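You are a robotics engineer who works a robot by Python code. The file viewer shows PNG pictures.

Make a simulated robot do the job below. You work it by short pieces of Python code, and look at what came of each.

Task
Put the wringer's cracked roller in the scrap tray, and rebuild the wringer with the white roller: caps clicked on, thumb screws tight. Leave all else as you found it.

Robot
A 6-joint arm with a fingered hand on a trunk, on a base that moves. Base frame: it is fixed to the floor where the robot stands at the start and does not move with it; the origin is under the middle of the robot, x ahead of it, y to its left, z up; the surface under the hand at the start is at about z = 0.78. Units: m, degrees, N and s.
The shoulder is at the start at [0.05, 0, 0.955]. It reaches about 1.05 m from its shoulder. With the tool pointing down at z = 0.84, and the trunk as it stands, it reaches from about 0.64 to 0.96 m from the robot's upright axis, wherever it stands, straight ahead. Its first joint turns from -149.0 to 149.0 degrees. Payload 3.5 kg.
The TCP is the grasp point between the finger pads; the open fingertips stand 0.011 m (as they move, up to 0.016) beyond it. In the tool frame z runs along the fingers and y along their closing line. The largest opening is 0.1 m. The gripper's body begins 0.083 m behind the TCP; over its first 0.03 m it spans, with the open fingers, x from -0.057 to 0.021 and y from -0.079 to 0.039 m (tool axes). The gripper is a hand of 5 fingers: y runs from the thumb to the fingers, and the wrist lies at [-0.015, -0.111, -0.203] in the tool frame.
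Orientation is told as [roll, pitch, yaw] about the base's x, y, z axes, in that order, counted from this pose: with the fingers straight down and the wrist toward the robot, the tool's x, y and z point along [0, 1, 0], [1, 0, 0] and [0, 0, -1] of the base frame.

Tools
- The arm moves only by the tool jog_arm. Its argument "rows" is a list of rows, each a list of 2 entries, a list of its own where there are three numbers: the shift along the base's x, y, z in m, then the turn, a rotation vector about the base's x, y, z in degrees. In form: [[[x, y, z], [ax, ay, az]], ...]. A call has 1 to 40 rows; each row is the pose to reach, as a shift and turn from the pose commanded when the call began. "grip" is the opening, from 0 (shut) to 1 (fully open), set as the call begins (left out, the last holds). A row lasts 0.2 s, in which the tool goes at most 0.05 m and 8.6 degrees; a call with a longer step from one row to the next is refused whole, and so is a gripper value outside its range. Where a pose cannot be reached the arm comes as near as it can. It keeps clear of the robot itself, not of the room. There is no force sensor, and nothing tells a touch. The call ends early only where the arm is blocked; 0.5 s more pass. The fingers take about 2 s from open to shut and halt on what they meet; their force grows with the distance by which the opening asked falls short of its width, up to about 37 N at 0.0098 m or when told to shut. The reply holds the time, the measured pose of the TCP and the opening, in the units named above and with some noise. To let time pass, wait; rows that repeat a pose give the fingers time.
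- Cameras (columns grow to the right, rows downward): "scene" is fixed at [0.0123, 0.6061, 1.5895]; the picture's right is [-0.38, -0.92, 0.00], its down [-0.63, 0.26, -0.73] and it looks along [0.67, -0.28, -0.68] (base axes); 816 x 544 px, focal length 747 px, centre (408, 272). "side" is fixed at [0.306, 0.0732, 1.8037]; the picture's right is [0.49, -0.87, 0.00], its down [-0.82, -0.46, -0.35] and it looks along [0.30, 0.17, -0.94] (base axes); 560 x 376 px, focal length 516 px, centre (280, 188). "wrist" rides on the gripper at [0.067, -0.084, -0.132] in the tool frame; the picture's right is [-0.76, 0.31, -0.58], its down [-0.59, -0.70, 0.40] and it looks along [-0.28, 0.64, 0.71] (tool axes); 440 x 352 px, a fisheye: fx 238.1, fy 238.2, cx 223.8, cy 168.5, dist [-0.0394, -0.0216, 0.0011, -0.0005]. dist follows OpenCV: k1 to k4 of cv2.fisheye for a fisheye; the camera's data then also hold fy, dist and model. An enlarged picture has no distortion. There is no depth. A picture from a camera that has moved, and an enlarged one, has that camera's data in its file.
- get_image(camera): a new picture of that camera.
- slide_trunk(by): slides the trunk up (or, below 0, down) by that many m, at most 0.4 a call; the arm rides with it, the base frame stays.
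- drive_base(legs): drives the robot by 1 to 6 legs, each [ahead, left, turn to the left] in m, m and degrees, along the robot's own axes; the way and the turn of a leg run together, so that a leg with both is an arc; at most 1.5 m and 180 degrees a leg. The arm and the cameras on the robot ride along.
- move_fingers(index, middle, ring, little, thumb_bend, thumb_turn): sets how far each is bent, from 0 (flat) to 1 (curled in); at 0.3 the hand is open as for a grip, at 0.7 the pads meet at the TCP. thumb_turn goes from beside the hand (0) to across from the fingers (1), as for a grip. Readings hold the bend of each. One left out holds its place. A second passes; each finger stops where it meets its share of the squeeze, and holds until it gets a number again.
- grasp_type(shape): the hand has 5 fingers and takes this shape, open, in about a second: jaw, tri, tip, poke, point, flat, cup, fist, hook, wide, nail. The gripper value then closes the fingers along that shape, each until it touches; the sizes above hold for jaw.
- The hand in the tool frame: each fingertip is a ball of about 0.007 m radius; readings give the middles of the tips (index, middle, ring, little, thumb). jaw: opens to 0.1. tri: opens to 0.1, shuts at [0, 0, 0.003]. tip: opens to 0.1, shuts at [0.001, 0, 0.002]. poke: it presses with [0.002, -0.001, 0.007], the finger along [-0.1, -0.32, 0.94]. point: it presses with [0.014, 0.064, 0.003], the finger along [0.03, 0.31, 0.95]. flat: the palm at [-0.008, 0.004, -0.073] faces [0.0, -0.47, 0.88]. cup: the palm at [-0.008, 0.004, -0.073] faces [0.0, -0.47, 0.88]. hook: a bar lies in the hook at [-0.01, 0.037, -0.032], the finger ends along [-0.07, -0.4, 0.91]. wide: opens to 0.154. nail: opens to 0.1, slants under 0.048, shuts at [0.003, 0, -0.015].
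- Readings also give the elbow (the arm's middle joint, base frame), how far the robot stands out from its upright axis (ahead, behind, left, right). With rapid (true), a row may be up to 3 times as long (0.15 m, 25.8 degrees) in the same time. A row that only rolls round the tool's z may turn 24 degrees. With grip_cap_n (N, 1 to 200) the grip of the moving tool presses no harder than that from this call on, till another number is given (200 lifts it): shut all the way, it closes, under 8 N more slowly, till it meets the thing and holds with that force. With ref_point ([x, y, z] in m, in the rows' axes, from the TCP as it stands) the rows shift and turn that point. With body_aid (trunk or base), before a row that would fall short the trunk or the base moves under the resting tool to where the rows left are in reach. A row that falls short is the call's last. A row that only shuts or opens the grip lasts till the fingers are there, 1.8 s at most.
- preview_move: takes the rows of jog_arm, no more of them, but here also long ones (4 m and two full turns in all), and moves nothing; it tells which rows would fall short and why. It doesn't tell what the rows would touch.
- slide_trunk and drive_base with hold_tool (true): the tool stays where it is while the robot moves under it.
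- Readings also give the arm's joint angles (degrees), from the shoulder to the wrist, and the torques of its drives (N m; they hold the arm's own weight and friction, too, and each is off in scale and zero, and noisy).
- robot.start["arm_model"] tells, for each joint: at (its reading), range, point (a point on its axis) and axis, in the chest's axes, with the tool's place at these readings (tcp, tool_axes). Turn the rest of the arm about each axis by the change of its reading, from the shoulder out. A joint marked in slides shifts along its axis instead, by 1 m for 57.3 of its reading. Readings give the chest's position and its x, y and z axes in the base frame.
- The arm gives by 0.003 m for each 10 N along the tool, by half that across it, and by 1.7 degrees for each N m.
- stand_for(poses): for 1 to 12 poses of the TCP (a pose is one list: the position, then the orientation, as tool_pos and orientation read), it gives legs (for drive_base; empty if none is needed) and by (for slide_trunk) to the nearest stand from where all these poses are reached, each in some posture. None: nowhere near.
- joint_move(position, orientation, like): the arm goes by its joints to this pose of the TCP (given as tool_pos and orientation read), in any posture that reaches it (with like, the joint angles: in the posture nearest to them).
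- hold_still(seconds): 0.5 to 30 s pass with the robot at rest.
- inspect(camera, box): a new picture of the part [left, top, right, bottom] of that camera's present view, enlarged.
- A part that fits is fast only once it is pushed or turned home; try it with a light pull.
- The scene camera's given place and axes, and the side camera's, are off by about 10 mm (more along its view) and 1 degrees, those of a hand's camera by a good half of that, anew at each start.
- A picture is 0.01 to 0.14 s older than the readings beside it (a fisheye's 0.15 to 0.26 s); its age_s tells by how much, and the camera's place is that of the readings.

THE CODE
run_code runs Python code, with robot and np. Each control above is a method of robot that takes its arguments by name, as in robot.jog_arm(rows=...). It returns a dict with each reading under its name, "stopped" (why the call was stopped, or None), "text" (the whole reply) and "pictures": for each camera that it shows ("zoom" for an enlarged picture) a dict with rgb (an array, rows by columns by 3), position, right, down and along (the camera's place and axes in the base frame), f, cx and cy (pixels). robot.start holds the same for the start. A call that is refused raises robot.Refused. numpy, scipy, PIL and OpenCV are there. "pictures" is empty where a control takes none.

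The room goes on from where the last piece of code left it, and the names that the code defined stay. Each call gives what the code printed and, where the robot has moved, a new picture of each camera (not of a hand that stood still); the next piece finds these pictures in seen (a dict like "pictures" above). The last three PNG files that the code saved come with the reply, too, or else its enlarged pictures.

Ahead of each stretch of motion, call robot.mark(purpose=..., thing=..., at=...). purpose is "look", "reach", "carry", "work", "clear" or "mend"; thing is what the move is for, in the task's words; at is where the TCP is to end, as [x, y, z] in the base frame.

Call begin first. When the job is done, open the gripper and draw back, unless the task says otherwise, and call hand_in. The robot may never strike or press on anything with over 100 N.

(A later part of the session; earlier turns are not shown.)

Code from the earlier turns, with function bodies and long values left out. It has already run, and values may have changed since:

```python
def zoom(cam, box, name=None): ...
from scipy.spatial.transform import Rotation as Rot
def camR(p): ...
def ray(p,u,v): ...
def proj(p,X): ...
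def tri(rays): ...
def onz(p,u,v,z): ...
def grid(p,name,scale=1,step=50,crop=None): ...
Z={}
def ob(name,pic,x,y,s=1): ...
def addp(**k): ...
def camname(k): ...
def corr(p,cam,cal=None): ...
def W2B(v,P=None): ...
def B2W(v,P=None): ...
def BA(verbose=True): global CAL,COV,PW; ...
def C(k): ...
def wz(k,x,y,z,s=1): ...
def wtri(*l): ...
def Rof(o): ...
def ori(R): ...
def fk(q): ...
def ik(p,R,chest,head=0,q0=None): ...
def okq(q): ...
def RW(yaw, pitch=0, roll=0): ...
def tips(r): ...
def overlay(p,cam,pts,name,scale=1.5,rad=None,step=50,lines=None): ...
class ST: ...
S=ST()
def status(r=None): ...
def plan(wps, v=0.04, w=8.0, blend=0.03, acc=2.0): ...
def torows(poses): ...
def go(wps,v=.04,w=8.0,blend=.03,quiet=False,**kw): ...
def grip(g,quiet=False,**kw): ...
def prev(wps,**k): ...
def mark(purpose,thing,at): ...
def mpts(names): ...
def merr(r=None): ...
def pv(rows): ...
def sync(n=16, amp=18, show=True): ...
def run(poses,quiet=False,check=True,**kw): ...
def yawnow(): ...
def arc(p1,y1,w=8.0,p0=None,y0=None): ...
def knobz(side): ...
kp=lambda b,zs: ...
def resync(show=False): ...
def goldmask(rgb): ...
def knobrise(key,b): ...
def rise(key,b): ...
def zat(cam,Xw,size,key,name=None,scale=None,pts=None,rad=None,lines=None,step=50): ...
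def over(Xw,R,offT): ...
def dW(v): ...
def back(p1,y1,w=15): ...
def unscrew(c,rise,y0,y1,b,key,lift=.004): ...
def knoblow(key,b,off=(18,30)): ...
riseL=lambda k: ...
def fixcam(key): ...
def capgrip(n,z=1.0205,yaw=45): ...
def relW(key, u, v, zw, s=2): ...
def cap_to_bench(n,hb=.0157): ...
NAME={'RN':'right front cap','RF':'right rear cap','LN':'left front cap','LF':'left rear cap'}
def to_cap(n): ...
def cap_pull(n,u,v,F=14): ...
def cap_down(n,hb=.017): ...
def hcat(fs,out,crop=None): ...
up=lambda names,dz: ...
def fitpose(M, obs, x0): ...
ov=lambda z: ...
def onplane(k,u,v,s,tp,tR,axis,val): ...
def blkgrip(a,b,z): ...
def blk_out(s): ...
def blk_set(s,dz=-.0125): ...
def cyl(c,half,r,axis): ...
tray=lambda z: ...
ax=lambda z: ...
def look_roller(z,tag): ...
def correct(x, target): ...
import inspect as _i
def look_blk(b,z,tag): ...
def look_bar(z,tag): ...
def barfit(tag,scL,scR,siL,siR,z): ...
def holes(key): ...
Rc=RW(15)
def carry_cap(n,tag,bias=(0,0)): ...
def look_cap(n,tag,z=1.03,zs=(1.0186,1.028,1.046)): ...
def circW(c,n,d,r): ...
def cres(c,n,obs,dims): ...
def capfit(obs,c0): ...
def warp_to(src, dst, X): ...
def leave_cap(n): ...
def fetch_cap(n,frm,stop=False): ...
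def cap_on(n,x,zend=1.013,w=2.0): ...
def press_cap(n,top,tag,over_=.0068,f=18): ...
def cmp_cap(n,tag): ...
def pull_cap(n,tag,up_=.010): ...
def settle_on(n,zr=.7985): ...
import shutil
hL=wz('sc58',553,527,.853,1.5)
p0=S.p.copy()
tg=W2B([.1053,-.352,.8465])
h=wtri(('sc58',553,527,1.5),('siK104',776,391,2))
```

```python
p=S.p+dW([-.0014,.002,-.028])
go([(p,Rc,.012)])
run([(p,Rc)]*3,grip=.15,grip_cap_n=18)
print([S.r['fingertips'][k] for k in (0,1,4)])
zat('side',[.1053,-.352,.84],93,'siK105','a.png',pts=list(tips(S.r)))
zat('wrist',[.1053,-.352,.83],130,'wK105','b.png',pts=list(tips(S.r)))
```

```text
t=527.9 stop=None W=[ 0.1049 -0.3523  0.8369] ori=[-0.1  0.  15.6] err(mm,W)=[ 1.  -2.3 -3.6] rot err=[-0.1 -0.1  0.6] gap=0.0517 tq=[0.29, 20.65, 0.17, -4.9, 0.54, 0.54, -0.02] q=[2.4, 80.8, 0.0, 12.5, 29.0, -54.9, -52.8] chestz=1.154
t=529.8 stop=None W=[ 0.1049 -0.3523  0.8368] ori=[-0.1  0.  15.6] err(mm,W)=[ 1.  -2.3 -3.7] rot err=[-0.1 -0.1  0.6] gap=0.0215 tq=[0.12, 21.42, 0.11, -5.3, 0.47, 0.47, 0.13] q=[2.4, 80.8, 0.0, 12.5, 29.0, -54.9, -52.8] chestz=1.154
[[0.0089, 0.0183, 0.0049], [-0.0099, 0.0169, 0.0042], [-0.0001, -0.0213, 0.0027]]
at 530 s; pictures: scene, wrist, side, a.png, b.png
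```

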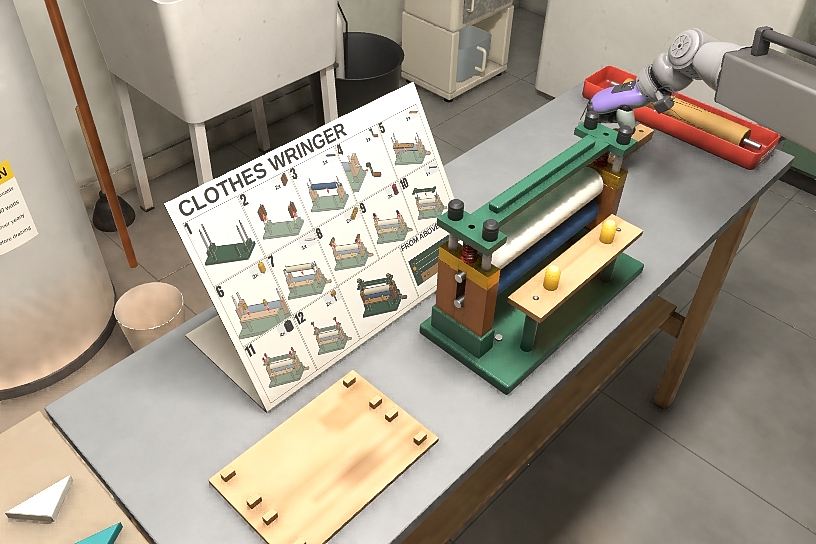

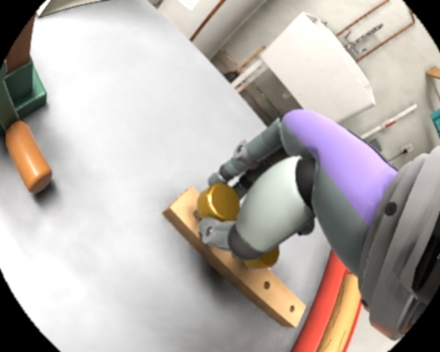

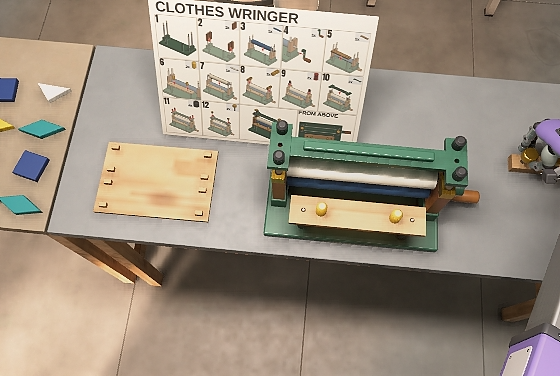

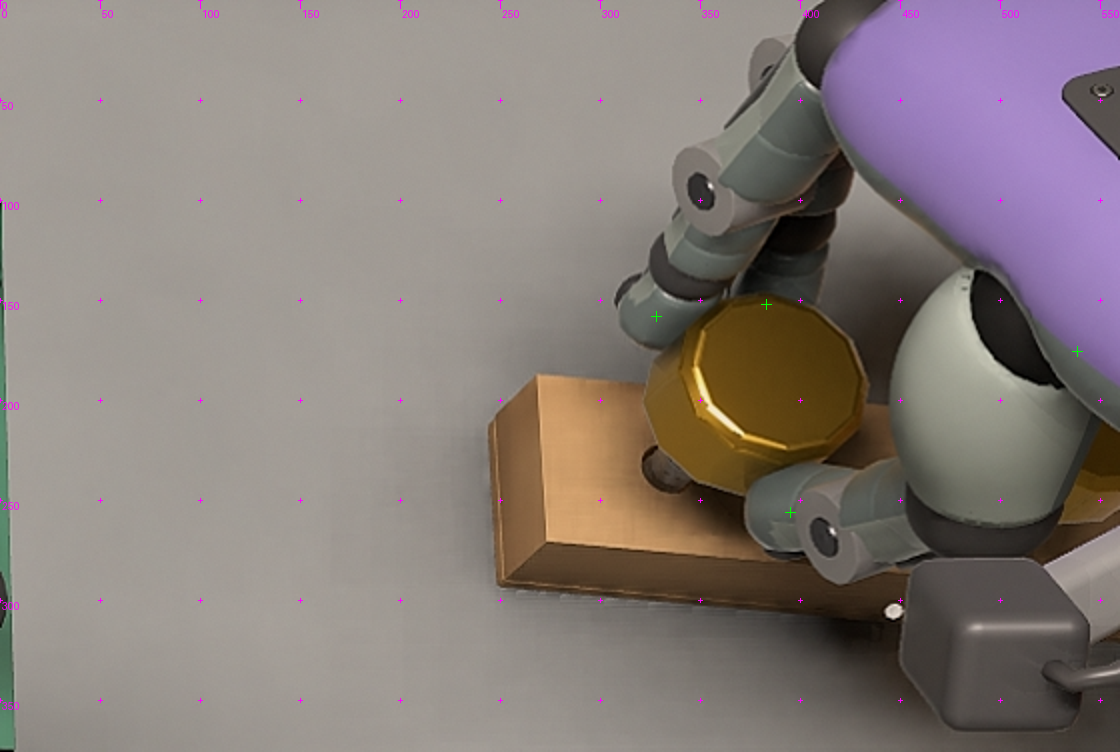

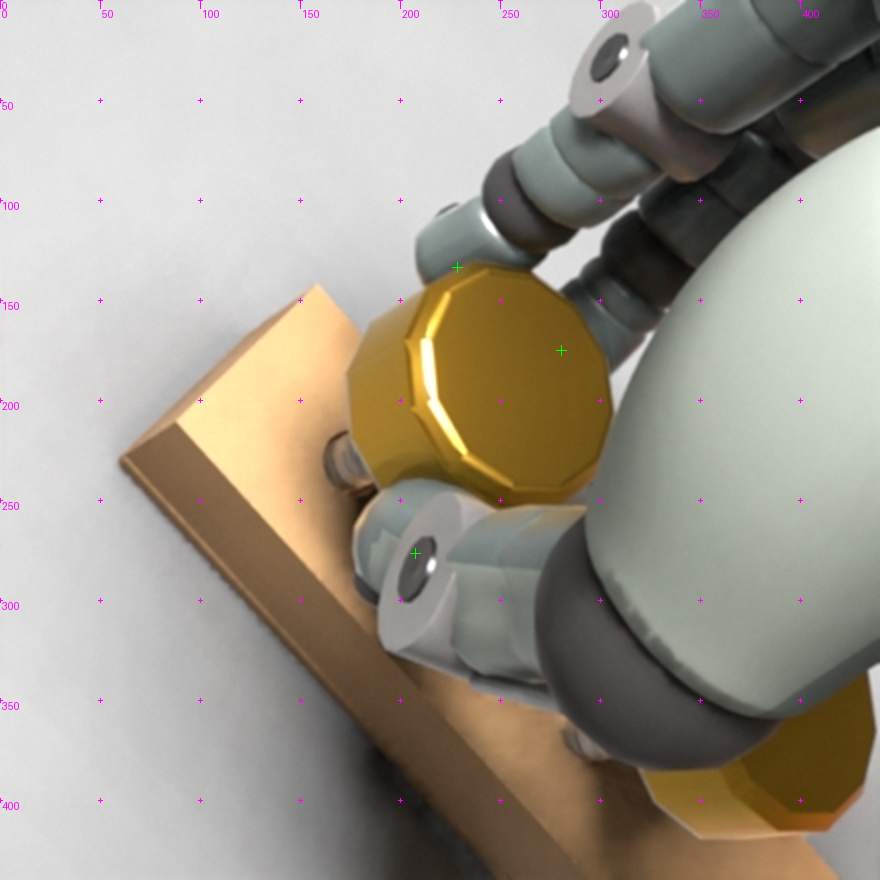

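```python
p0=S.p.copy(); R81=RW(81)
tg=W2B([0,.1505,1.0625])
mark('carry','left thumb screw',W2B([0,.1505,1.055]))
go([(p0+[0,0,.035],Rc,.015),(W2B([.095,-.335,1.03]),RW(22)),(W2B([.04,-.22,1.11]),RW(35)),(W2B([.003,.11,1.11]),RW(76)),(tg+[0,0,.03],R81,.035),(tg,R81,.012)],v=.045,blend=.04)
def look_screw(b,tag,z=1.03):
    P=[W2B([0,b,q]) for q in (1.0047,1.012,1.0705)]
    zat('scene',[0,b,z+.005],120,'sc'+tag,'a.png',pts=P); zat('side',[0,b,z],80,'si'+tag,'b.png',pts=P); zat('wrist',[0,b,z],130,'w'+tag,'c.png',pts=P)
look_screw(.1505,'106')
print([S.r['fingertips'][k] for k in (0,1,4)])
```

```text
t=534.7 stop=None W=[-0.0009  0.1491  1.0618] ori=[-0.3 -0.1 81.2] err(mm,W)=[-0.9 -1.4 -0.7] rot err=[ 0.2 -0.3  0.2] gap=0.0207 tq=[0.14, 19.7, 0.56, 4.79, 0.88, 0.49, 0.11] q=[-35.5, 100.2, 0.0, 9.1, 34.3, -85.7, -67.4] chestz=1.1531
[[0.0091, 0.0169, 0.0044], [-0.0099, 0.0169, 0.0042], [-0.0012, -0.0219, 0.0036]]
at 535 s; pictures: scene, wrist, side, a.png, b.png, c.png
```

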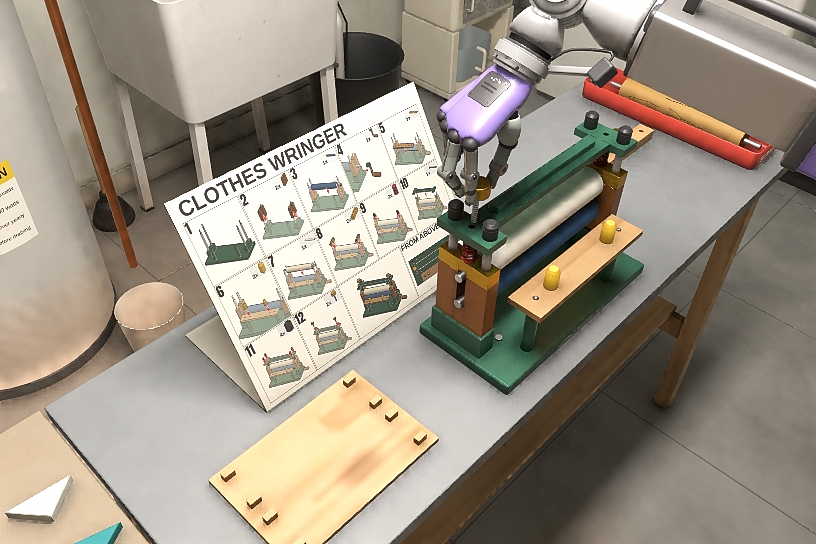

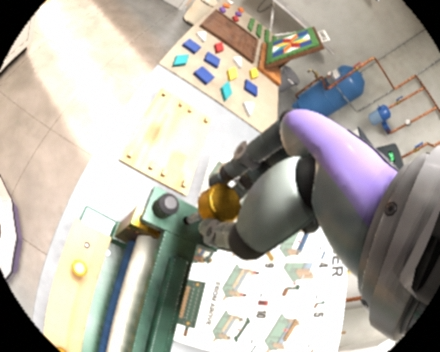

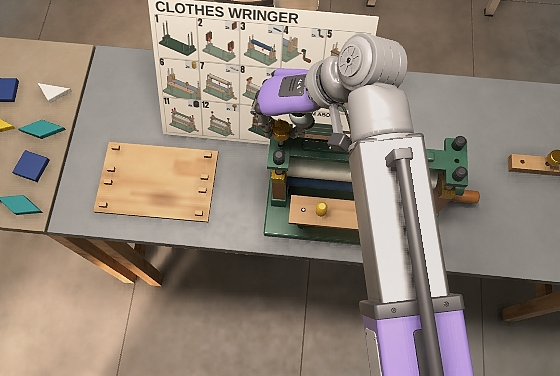

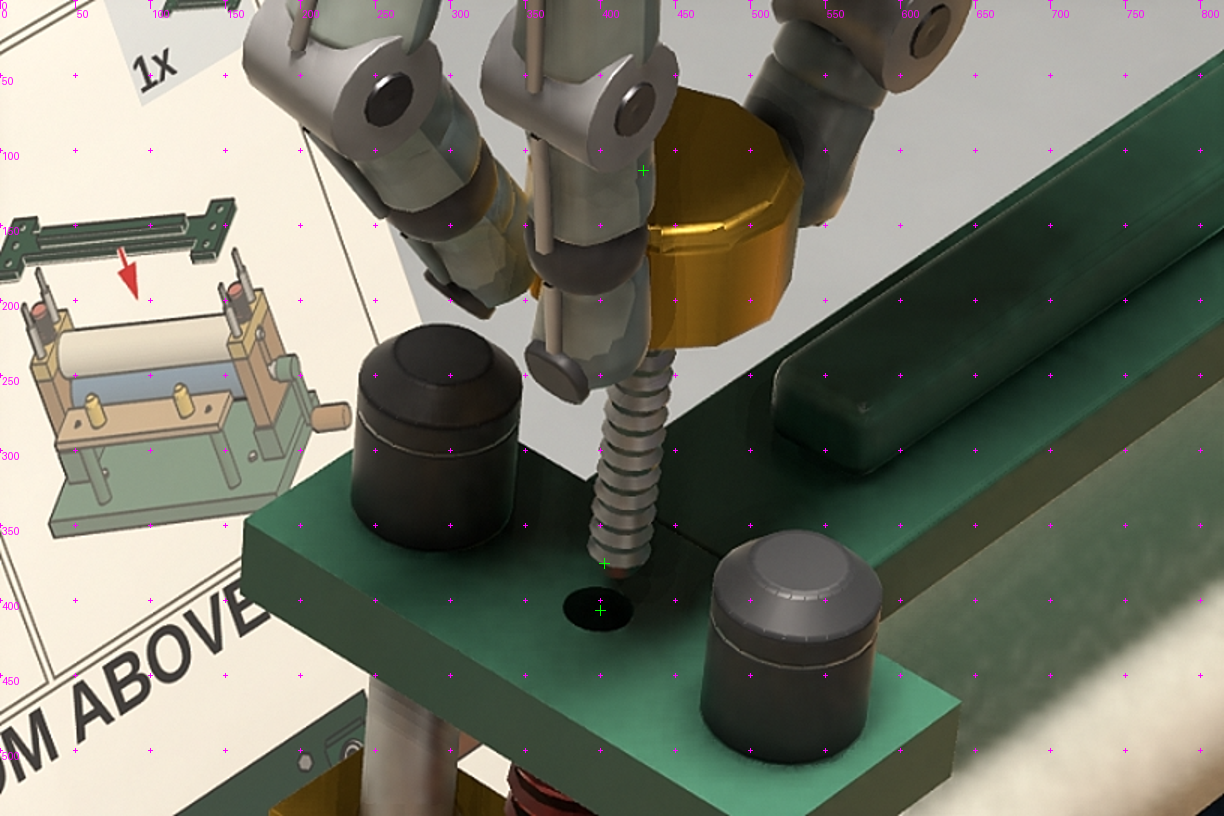

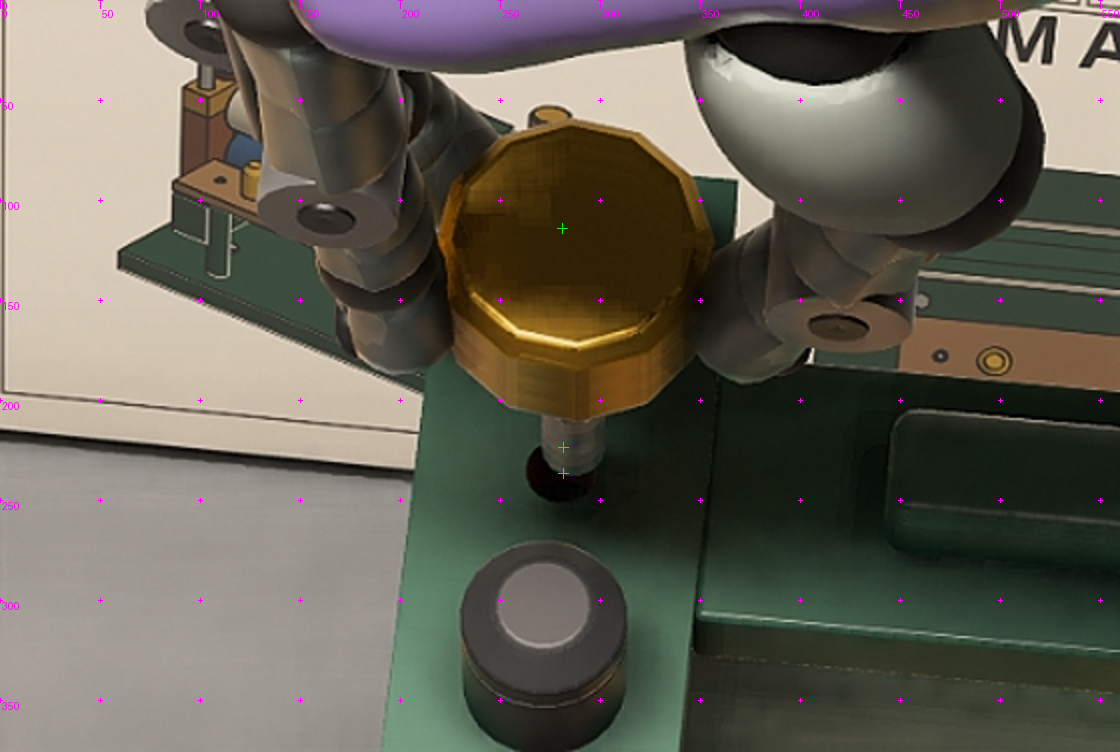

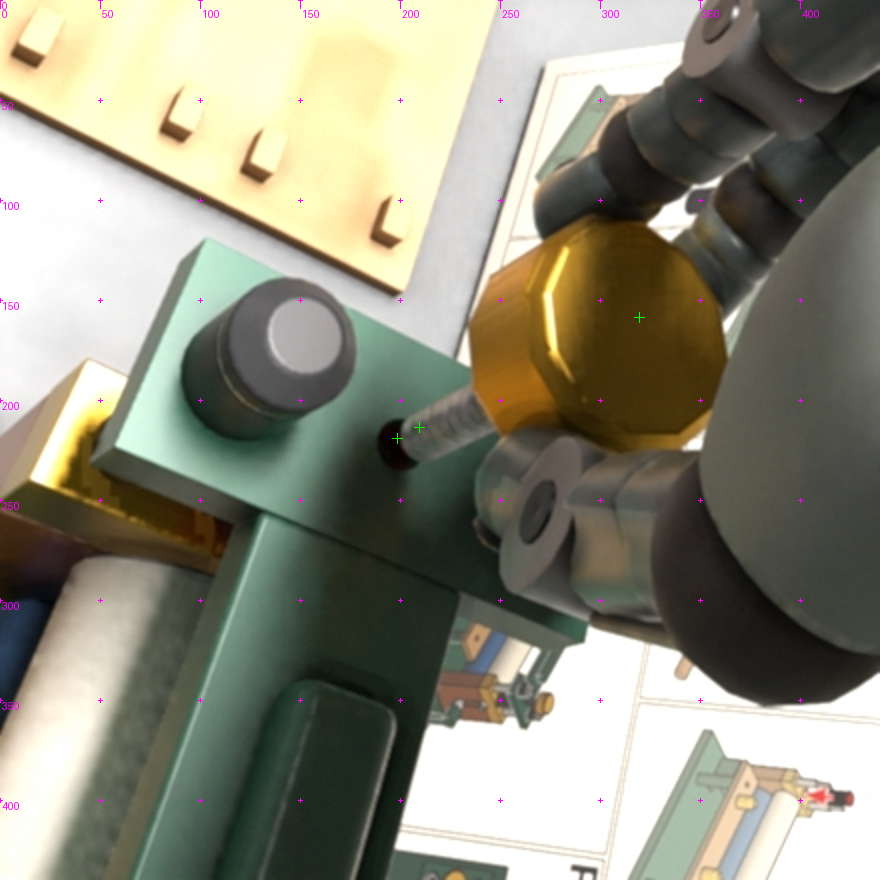

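```python
tp=wtri(('sc106',618,560,1.5),('si106',574,447,2)); hd=wtri(('sc106',670,158,1.5),('si106',575,233,2)); ho=wtri(('sc106',598,609,1.5),('si106',559,472,2))
print(tp,hd,ho); n=hd[0]-tp[0]; print(np.linalg.norm(n)); n/=np.linalg.norm(n); print('tilt',np.degrees(np.cross([0,0,1],n)))
print('wrist tip',wtri(('sc106',618,560,1.5),('w106',424,440,2)),'wrist hole',wtri(('sc106',598,609,1.5),('w106',400,444,2)))
```

```text
(array([-0.0004,  0.1491,  1.0123]), array([0.4, 0.4])) (array([-0.0019,  0.1488,  1.0726]), array([0.4, 0.4])) (array([-0.0001,  0.151 ,  1.0052]), array([0.1, 0.1]))
0.06031239598524092
tilt [ 0.2709 -1.4098  0.    ]
wrist tip (array([0.0004, 0.1486, 1.012 ]), array([0.9, 0.9])) wrist hole (array([0.0008, 0.15  , 1.0042]), array([0.1, 0.1]))
at 535 s; pictures: none, as the robot has not moved
```

```python
HOLE={'L':[0.0,.1508]}
x=np.r_[-.0002,.1490,1.0122,.2,-1.2,0]
pa,R=correct(x,[*HOLE['L'],1.0085]); pb,_=correct(x,[*HOLE['L'],1.0052])
run([((S.p+pa)/2,R),(pa,R),(pb,R)])
look_screw(.1508,'107')
```

```text
t=535.6 stop=None W=[0.0013 0.1508 1.0551] ori=[ 0.7  0.4 81.2] err(mm,W)=[ 0.  -1.6 -0.4] rot err=[ 0.1 -0.4  0.2] gap=0.0207 tq=[-0.48, 20.92, 0.53, 3.49, 0.97, 0.41, 0.02] q=[-35.7, 99.5, 0.0, 9.4, 34.1, -86.0, -67.0] chestz=1.153
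at 536 s; pictures: scene, wrist, side, a.png, b.png, c.png
```

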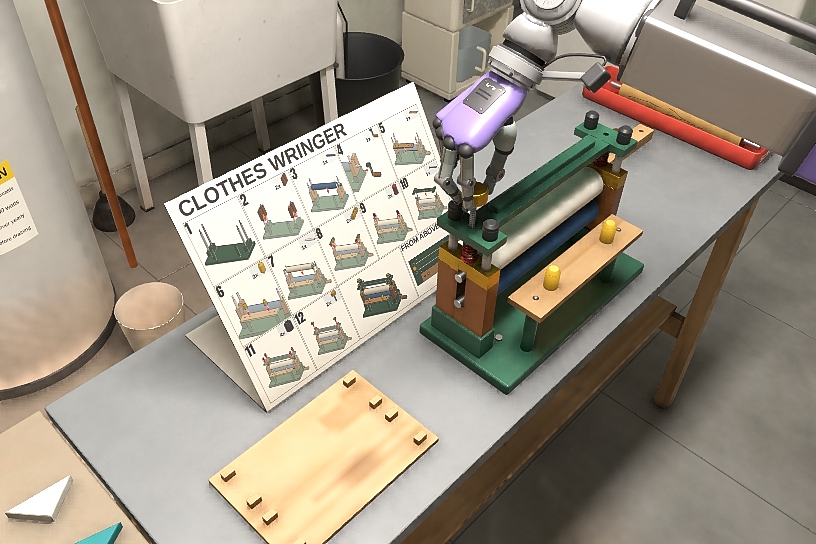

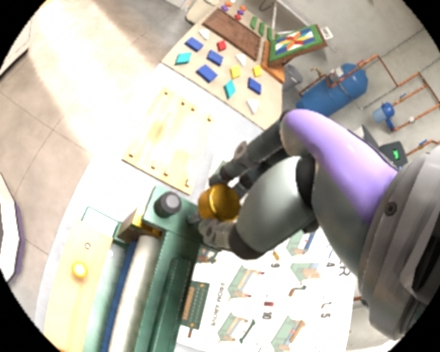

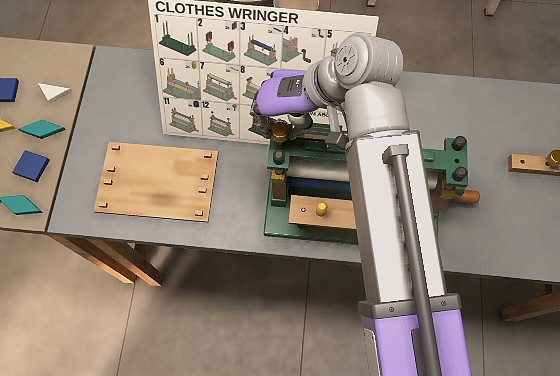

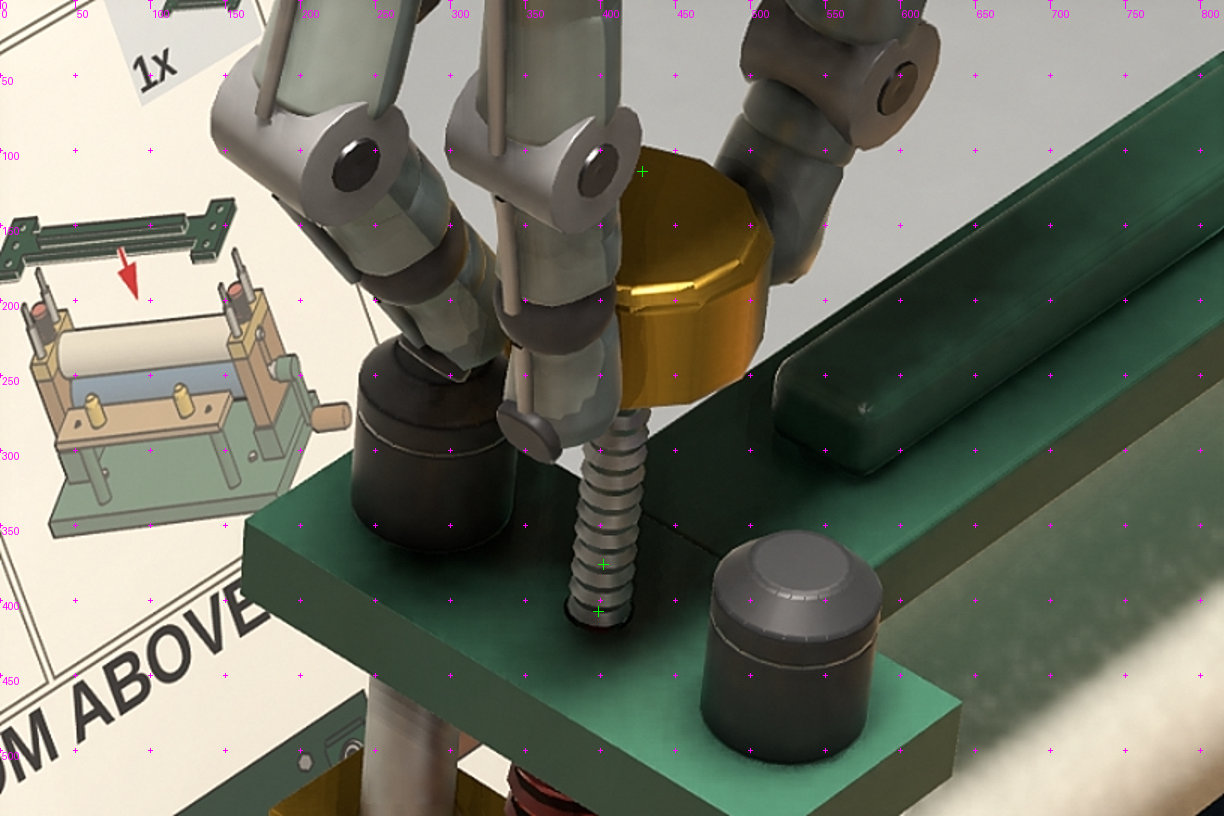

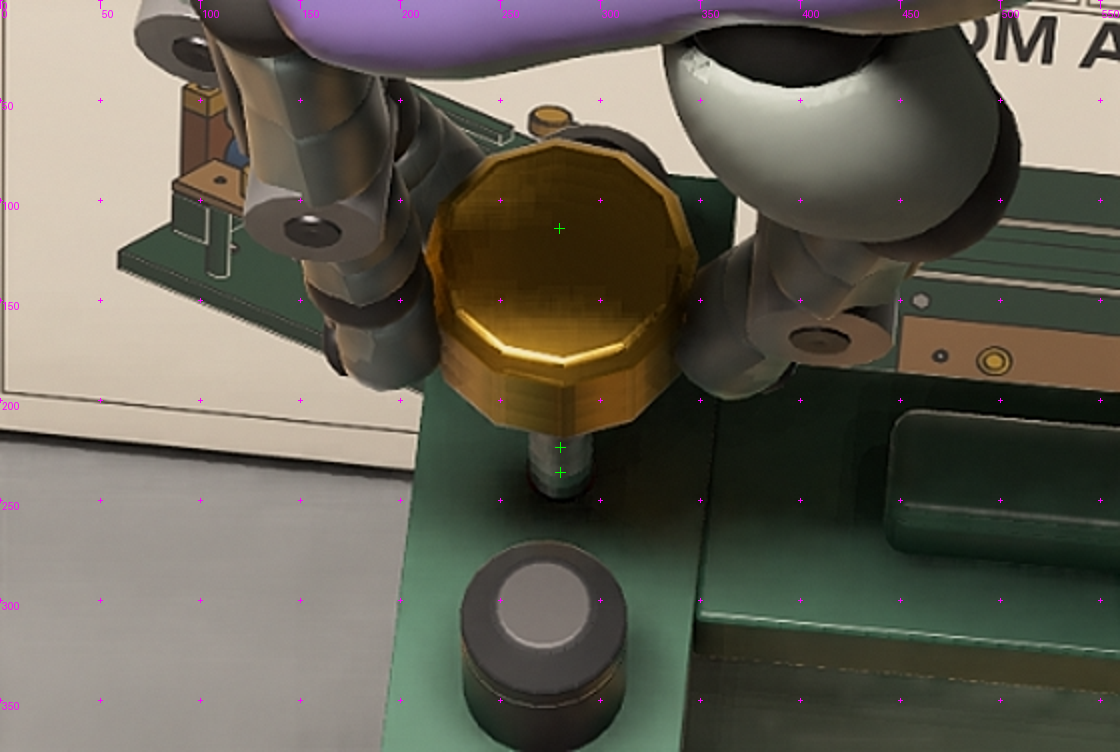

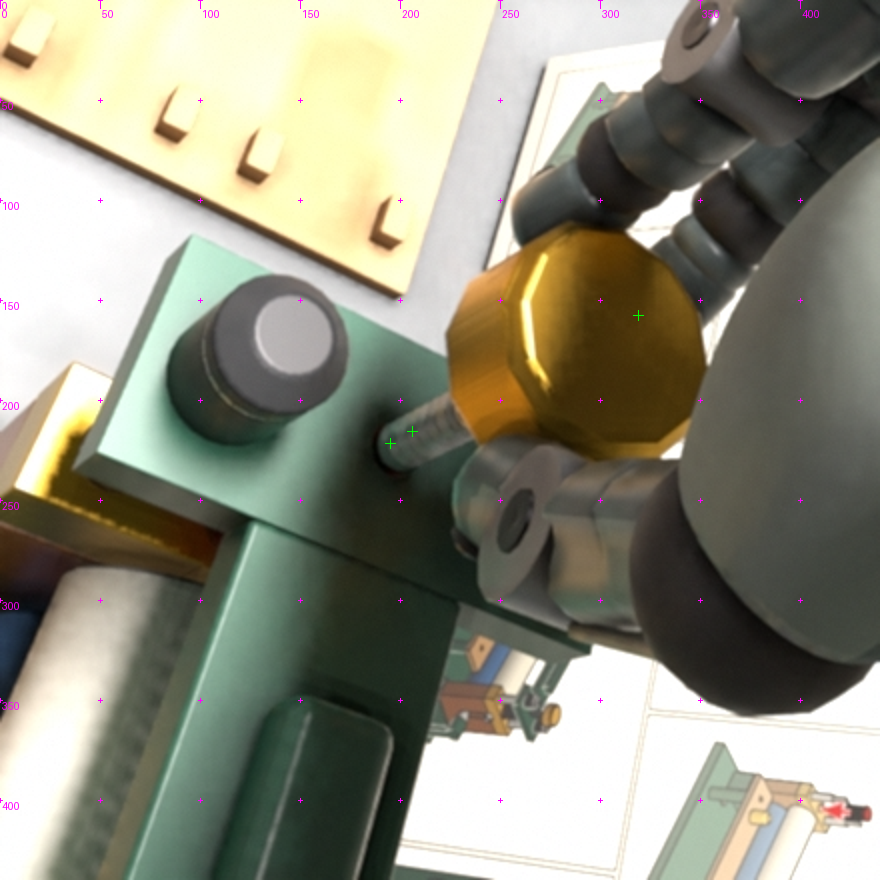

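```python
p0=S.p.copy(); R=S.R.copy()
mark('work','left thumb screw',p0-[0,0,.005])
run([(p0-[0,0,.002],R),(p0-[0,0,.0038],R)])
look_screw(.1508,'108')
```

```text
t=536.2 stop=None W=[0.0011 0.152  1.0548] ori=[ 0.8  0.4 81.1] err(mm,W)=[-0.2 -0.4  3.1] rot err=[ 0.1 -0.3  0.1] gap=0.0209 tq=[0.31, 13.83, -0.14, 0.5, -0.23, -0.31, 0.0] q=[-35.6, 99.4, 0.0, 9.4, 34.2, -85.8, -67.1] chestz=1.1533
at 536 s; pictures: scene, wrist, side, a.png, b.png, c.png
```

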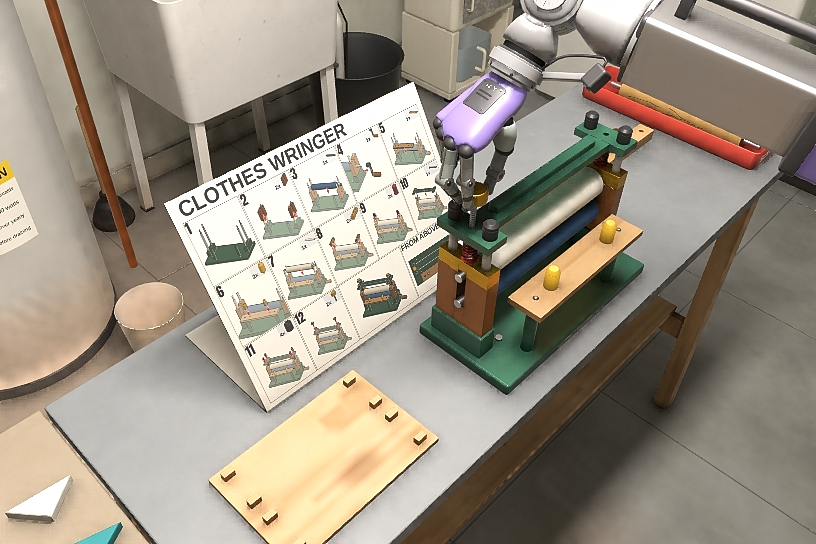

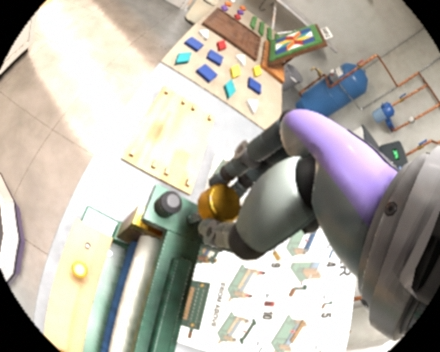

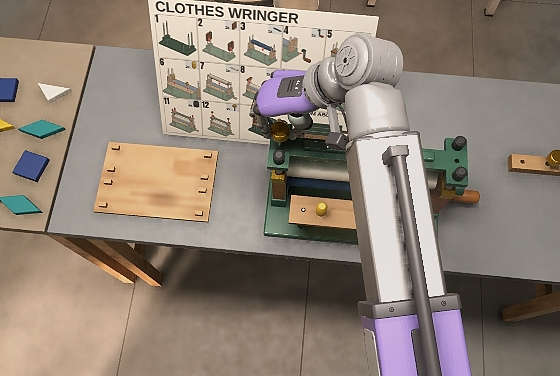

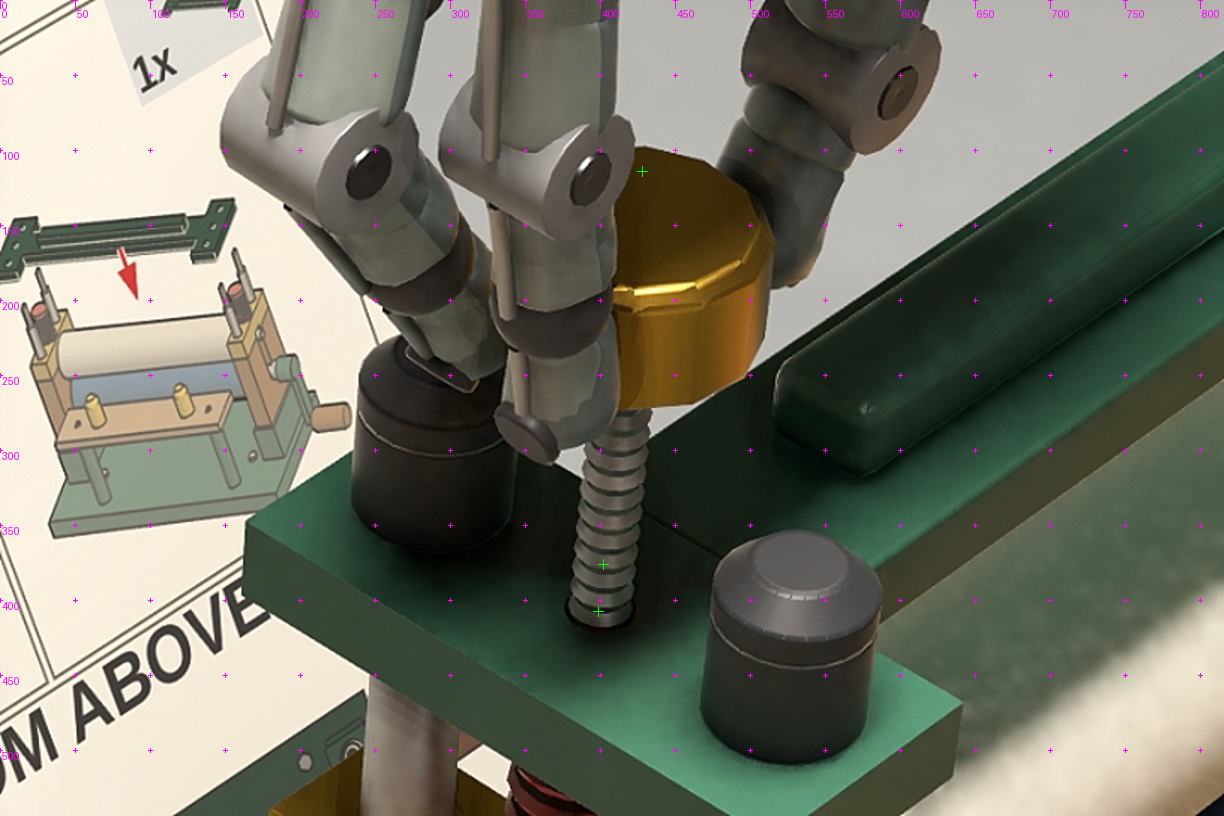

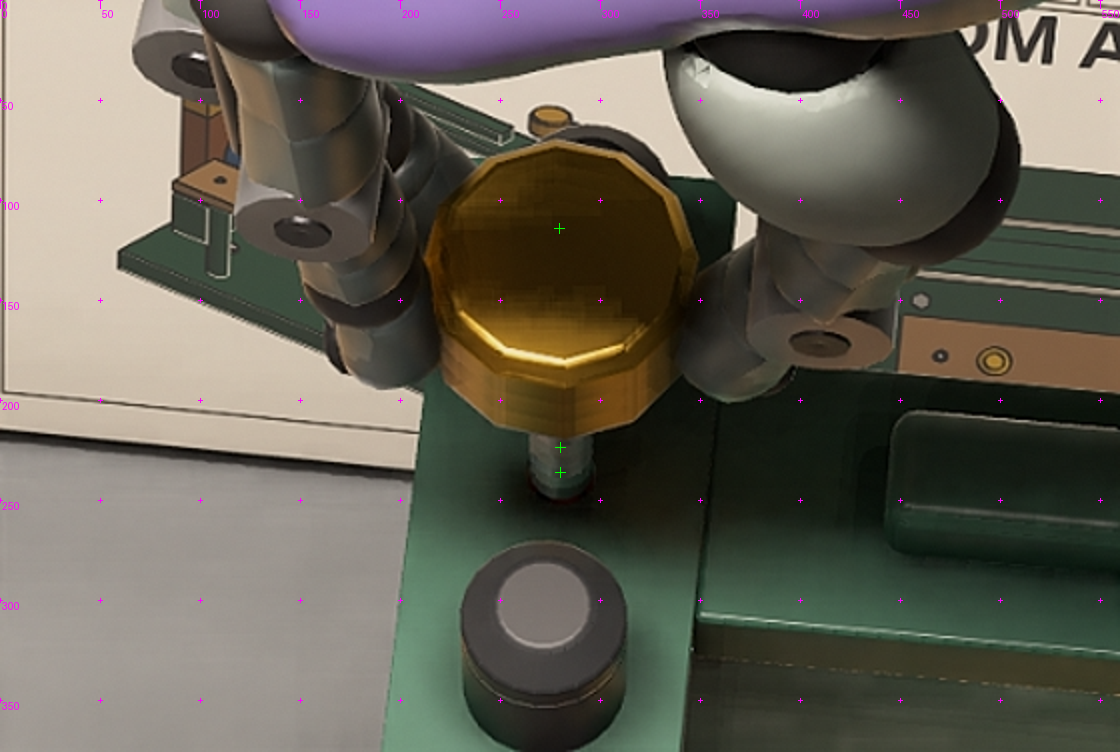

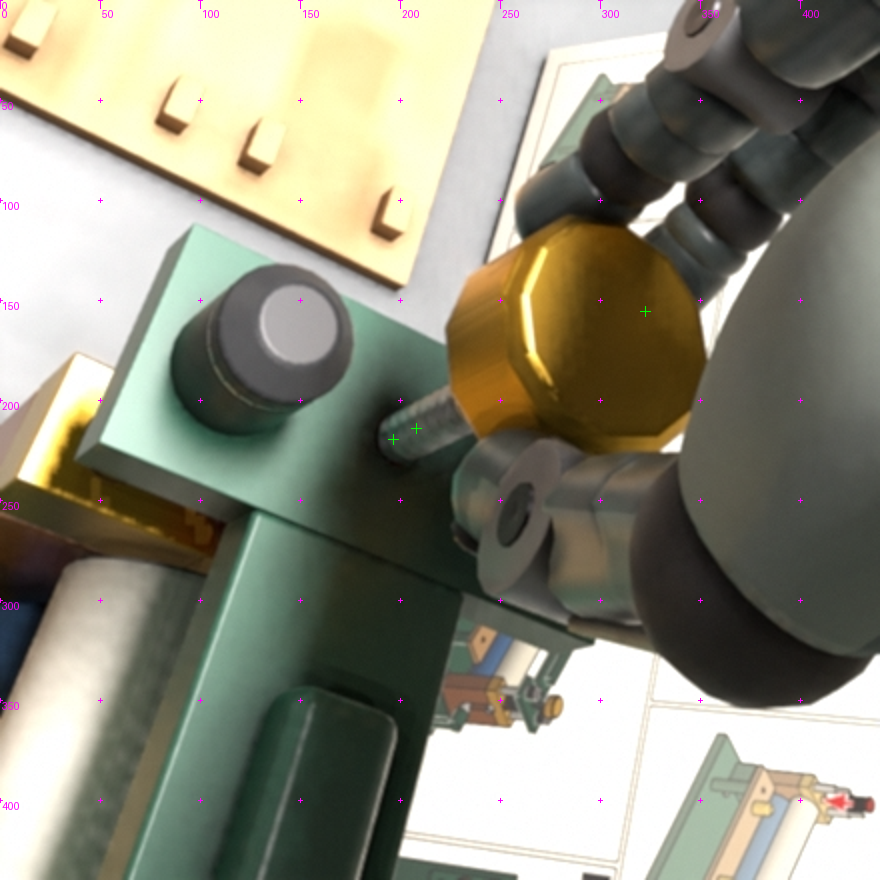

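```python
def turn_about(ab,dyaw,dz,w=8.5):
    c=W2B([ab[0],ab[1],S.p[2]]); N=int(np.ceil(abs(dyaw)/w))+1
    wt=np.ones(N); wt[0]=wt[-1]=.5; s=np.cumsum(wt)/wt.sum(); out=[]
    for t in s:
        D=Rot.from_euler('z',dyaw*t,degrees=True).as_matrix(); out.append((c+D@(S.p-c)+[0,0,dz*t],D@S.R))
    return out
def knobpic(b,key,name='b.png'): zat('scene',[0,b,1.035],136,key,name,pts=kp(b,[0,.004,.008,.012]))
knobpic(.1502,'scT0','a.png'); print('rise before',riseL('scT0'))
run(turn_about(HOLE['L'],-169,0))
knobpic(.1502,'scT1'); print('rise',riseL('scT1')); print([S.r['fingertips'][k] for k in (0,1,4)])
```

```text
rise before 0.011293896878757686
t=540.8 stop=None W=[-0.0015  0.1486  1.0532] ori=[  1.1   0.2 -88.1] err(mm,W)=[-0.6 -0.3  1.5] rot err=[-0.2 -0.  -0.1] gap=0.021 tq=[0.66, 15.59, 0.65, 0.43, -0.41, -0.66, -0.04] q=[-54.0, 98.5, 0.0, 12.6, -35.2, -112.8, 109.2] chestz=1.1532
rise 0.009318137562117943
[[0.0096, 0.0162, 0.0035], [-0.0075, 0.0163, 0.0045], [0.0, -0.0227, 0.0027]]
at 541 s; pictures: scene, wrist, side, a.png, b.png
```

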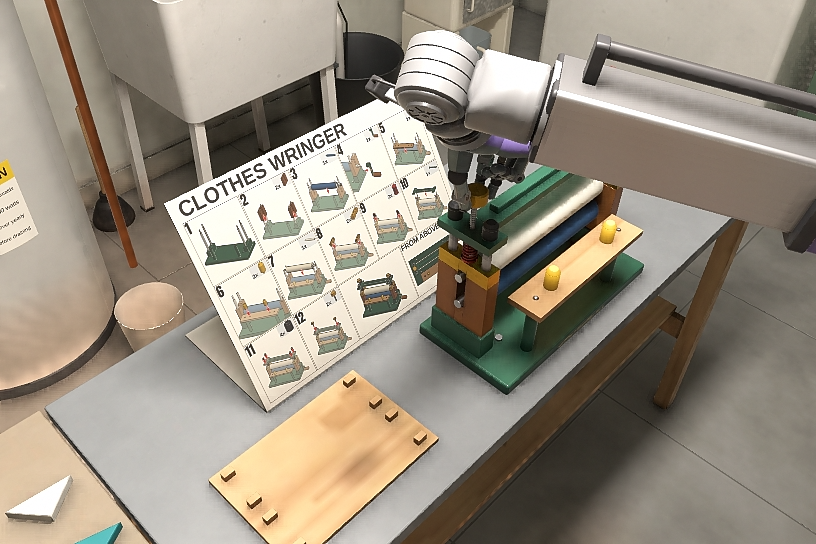

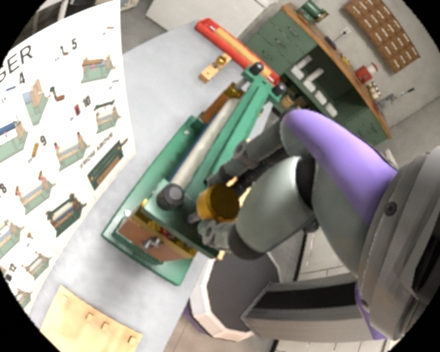

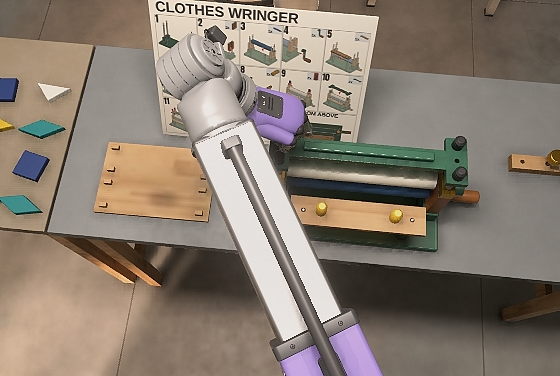

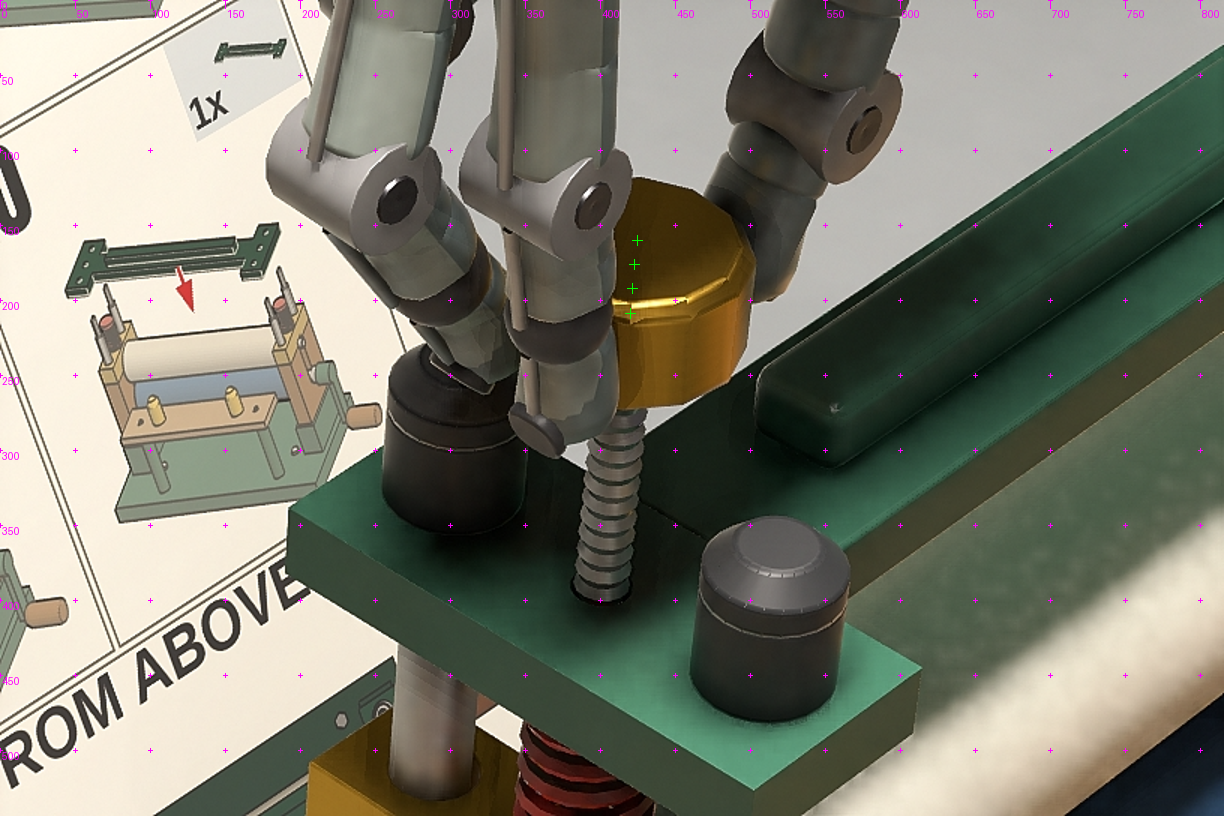

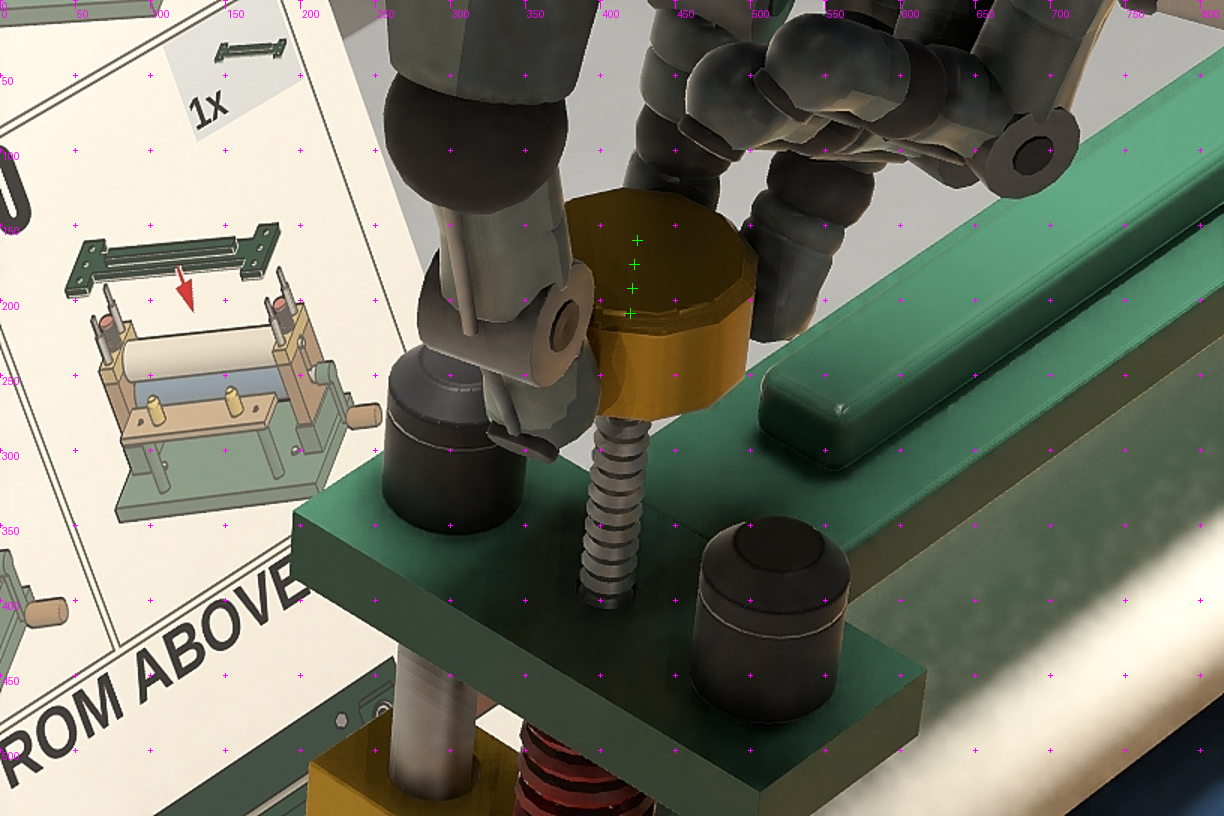

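```python
p0=S.p.copy(); R=S.R.copy()
run([(p0+[0,0,.002],R),(p0+[0,0,.0042],R)])
knobpic(.1502,'scT1p'); print('rise',riseL('scT1p'))
```

```text
t=541.5 stop=None W=[-0.0003  0.1478  1.054 ] ori=[  0.9   0.3 -88. ] err(mm,W)=[ 0.6 -1.1 -1.9] rot err=[-0.2  0.2  0. ] gap=0.0209 tq=[0.17, 24.93, 0.26, 4.82, -1.64, 0.03, 0.21] q=[-53.9, 98.7, 0.0, 12.6, -35.2, -112.9, 108.8] chestz=1.154
rise 0.010552987135017781
at 541 s; pictures: scene, wrist, side, b.png
```

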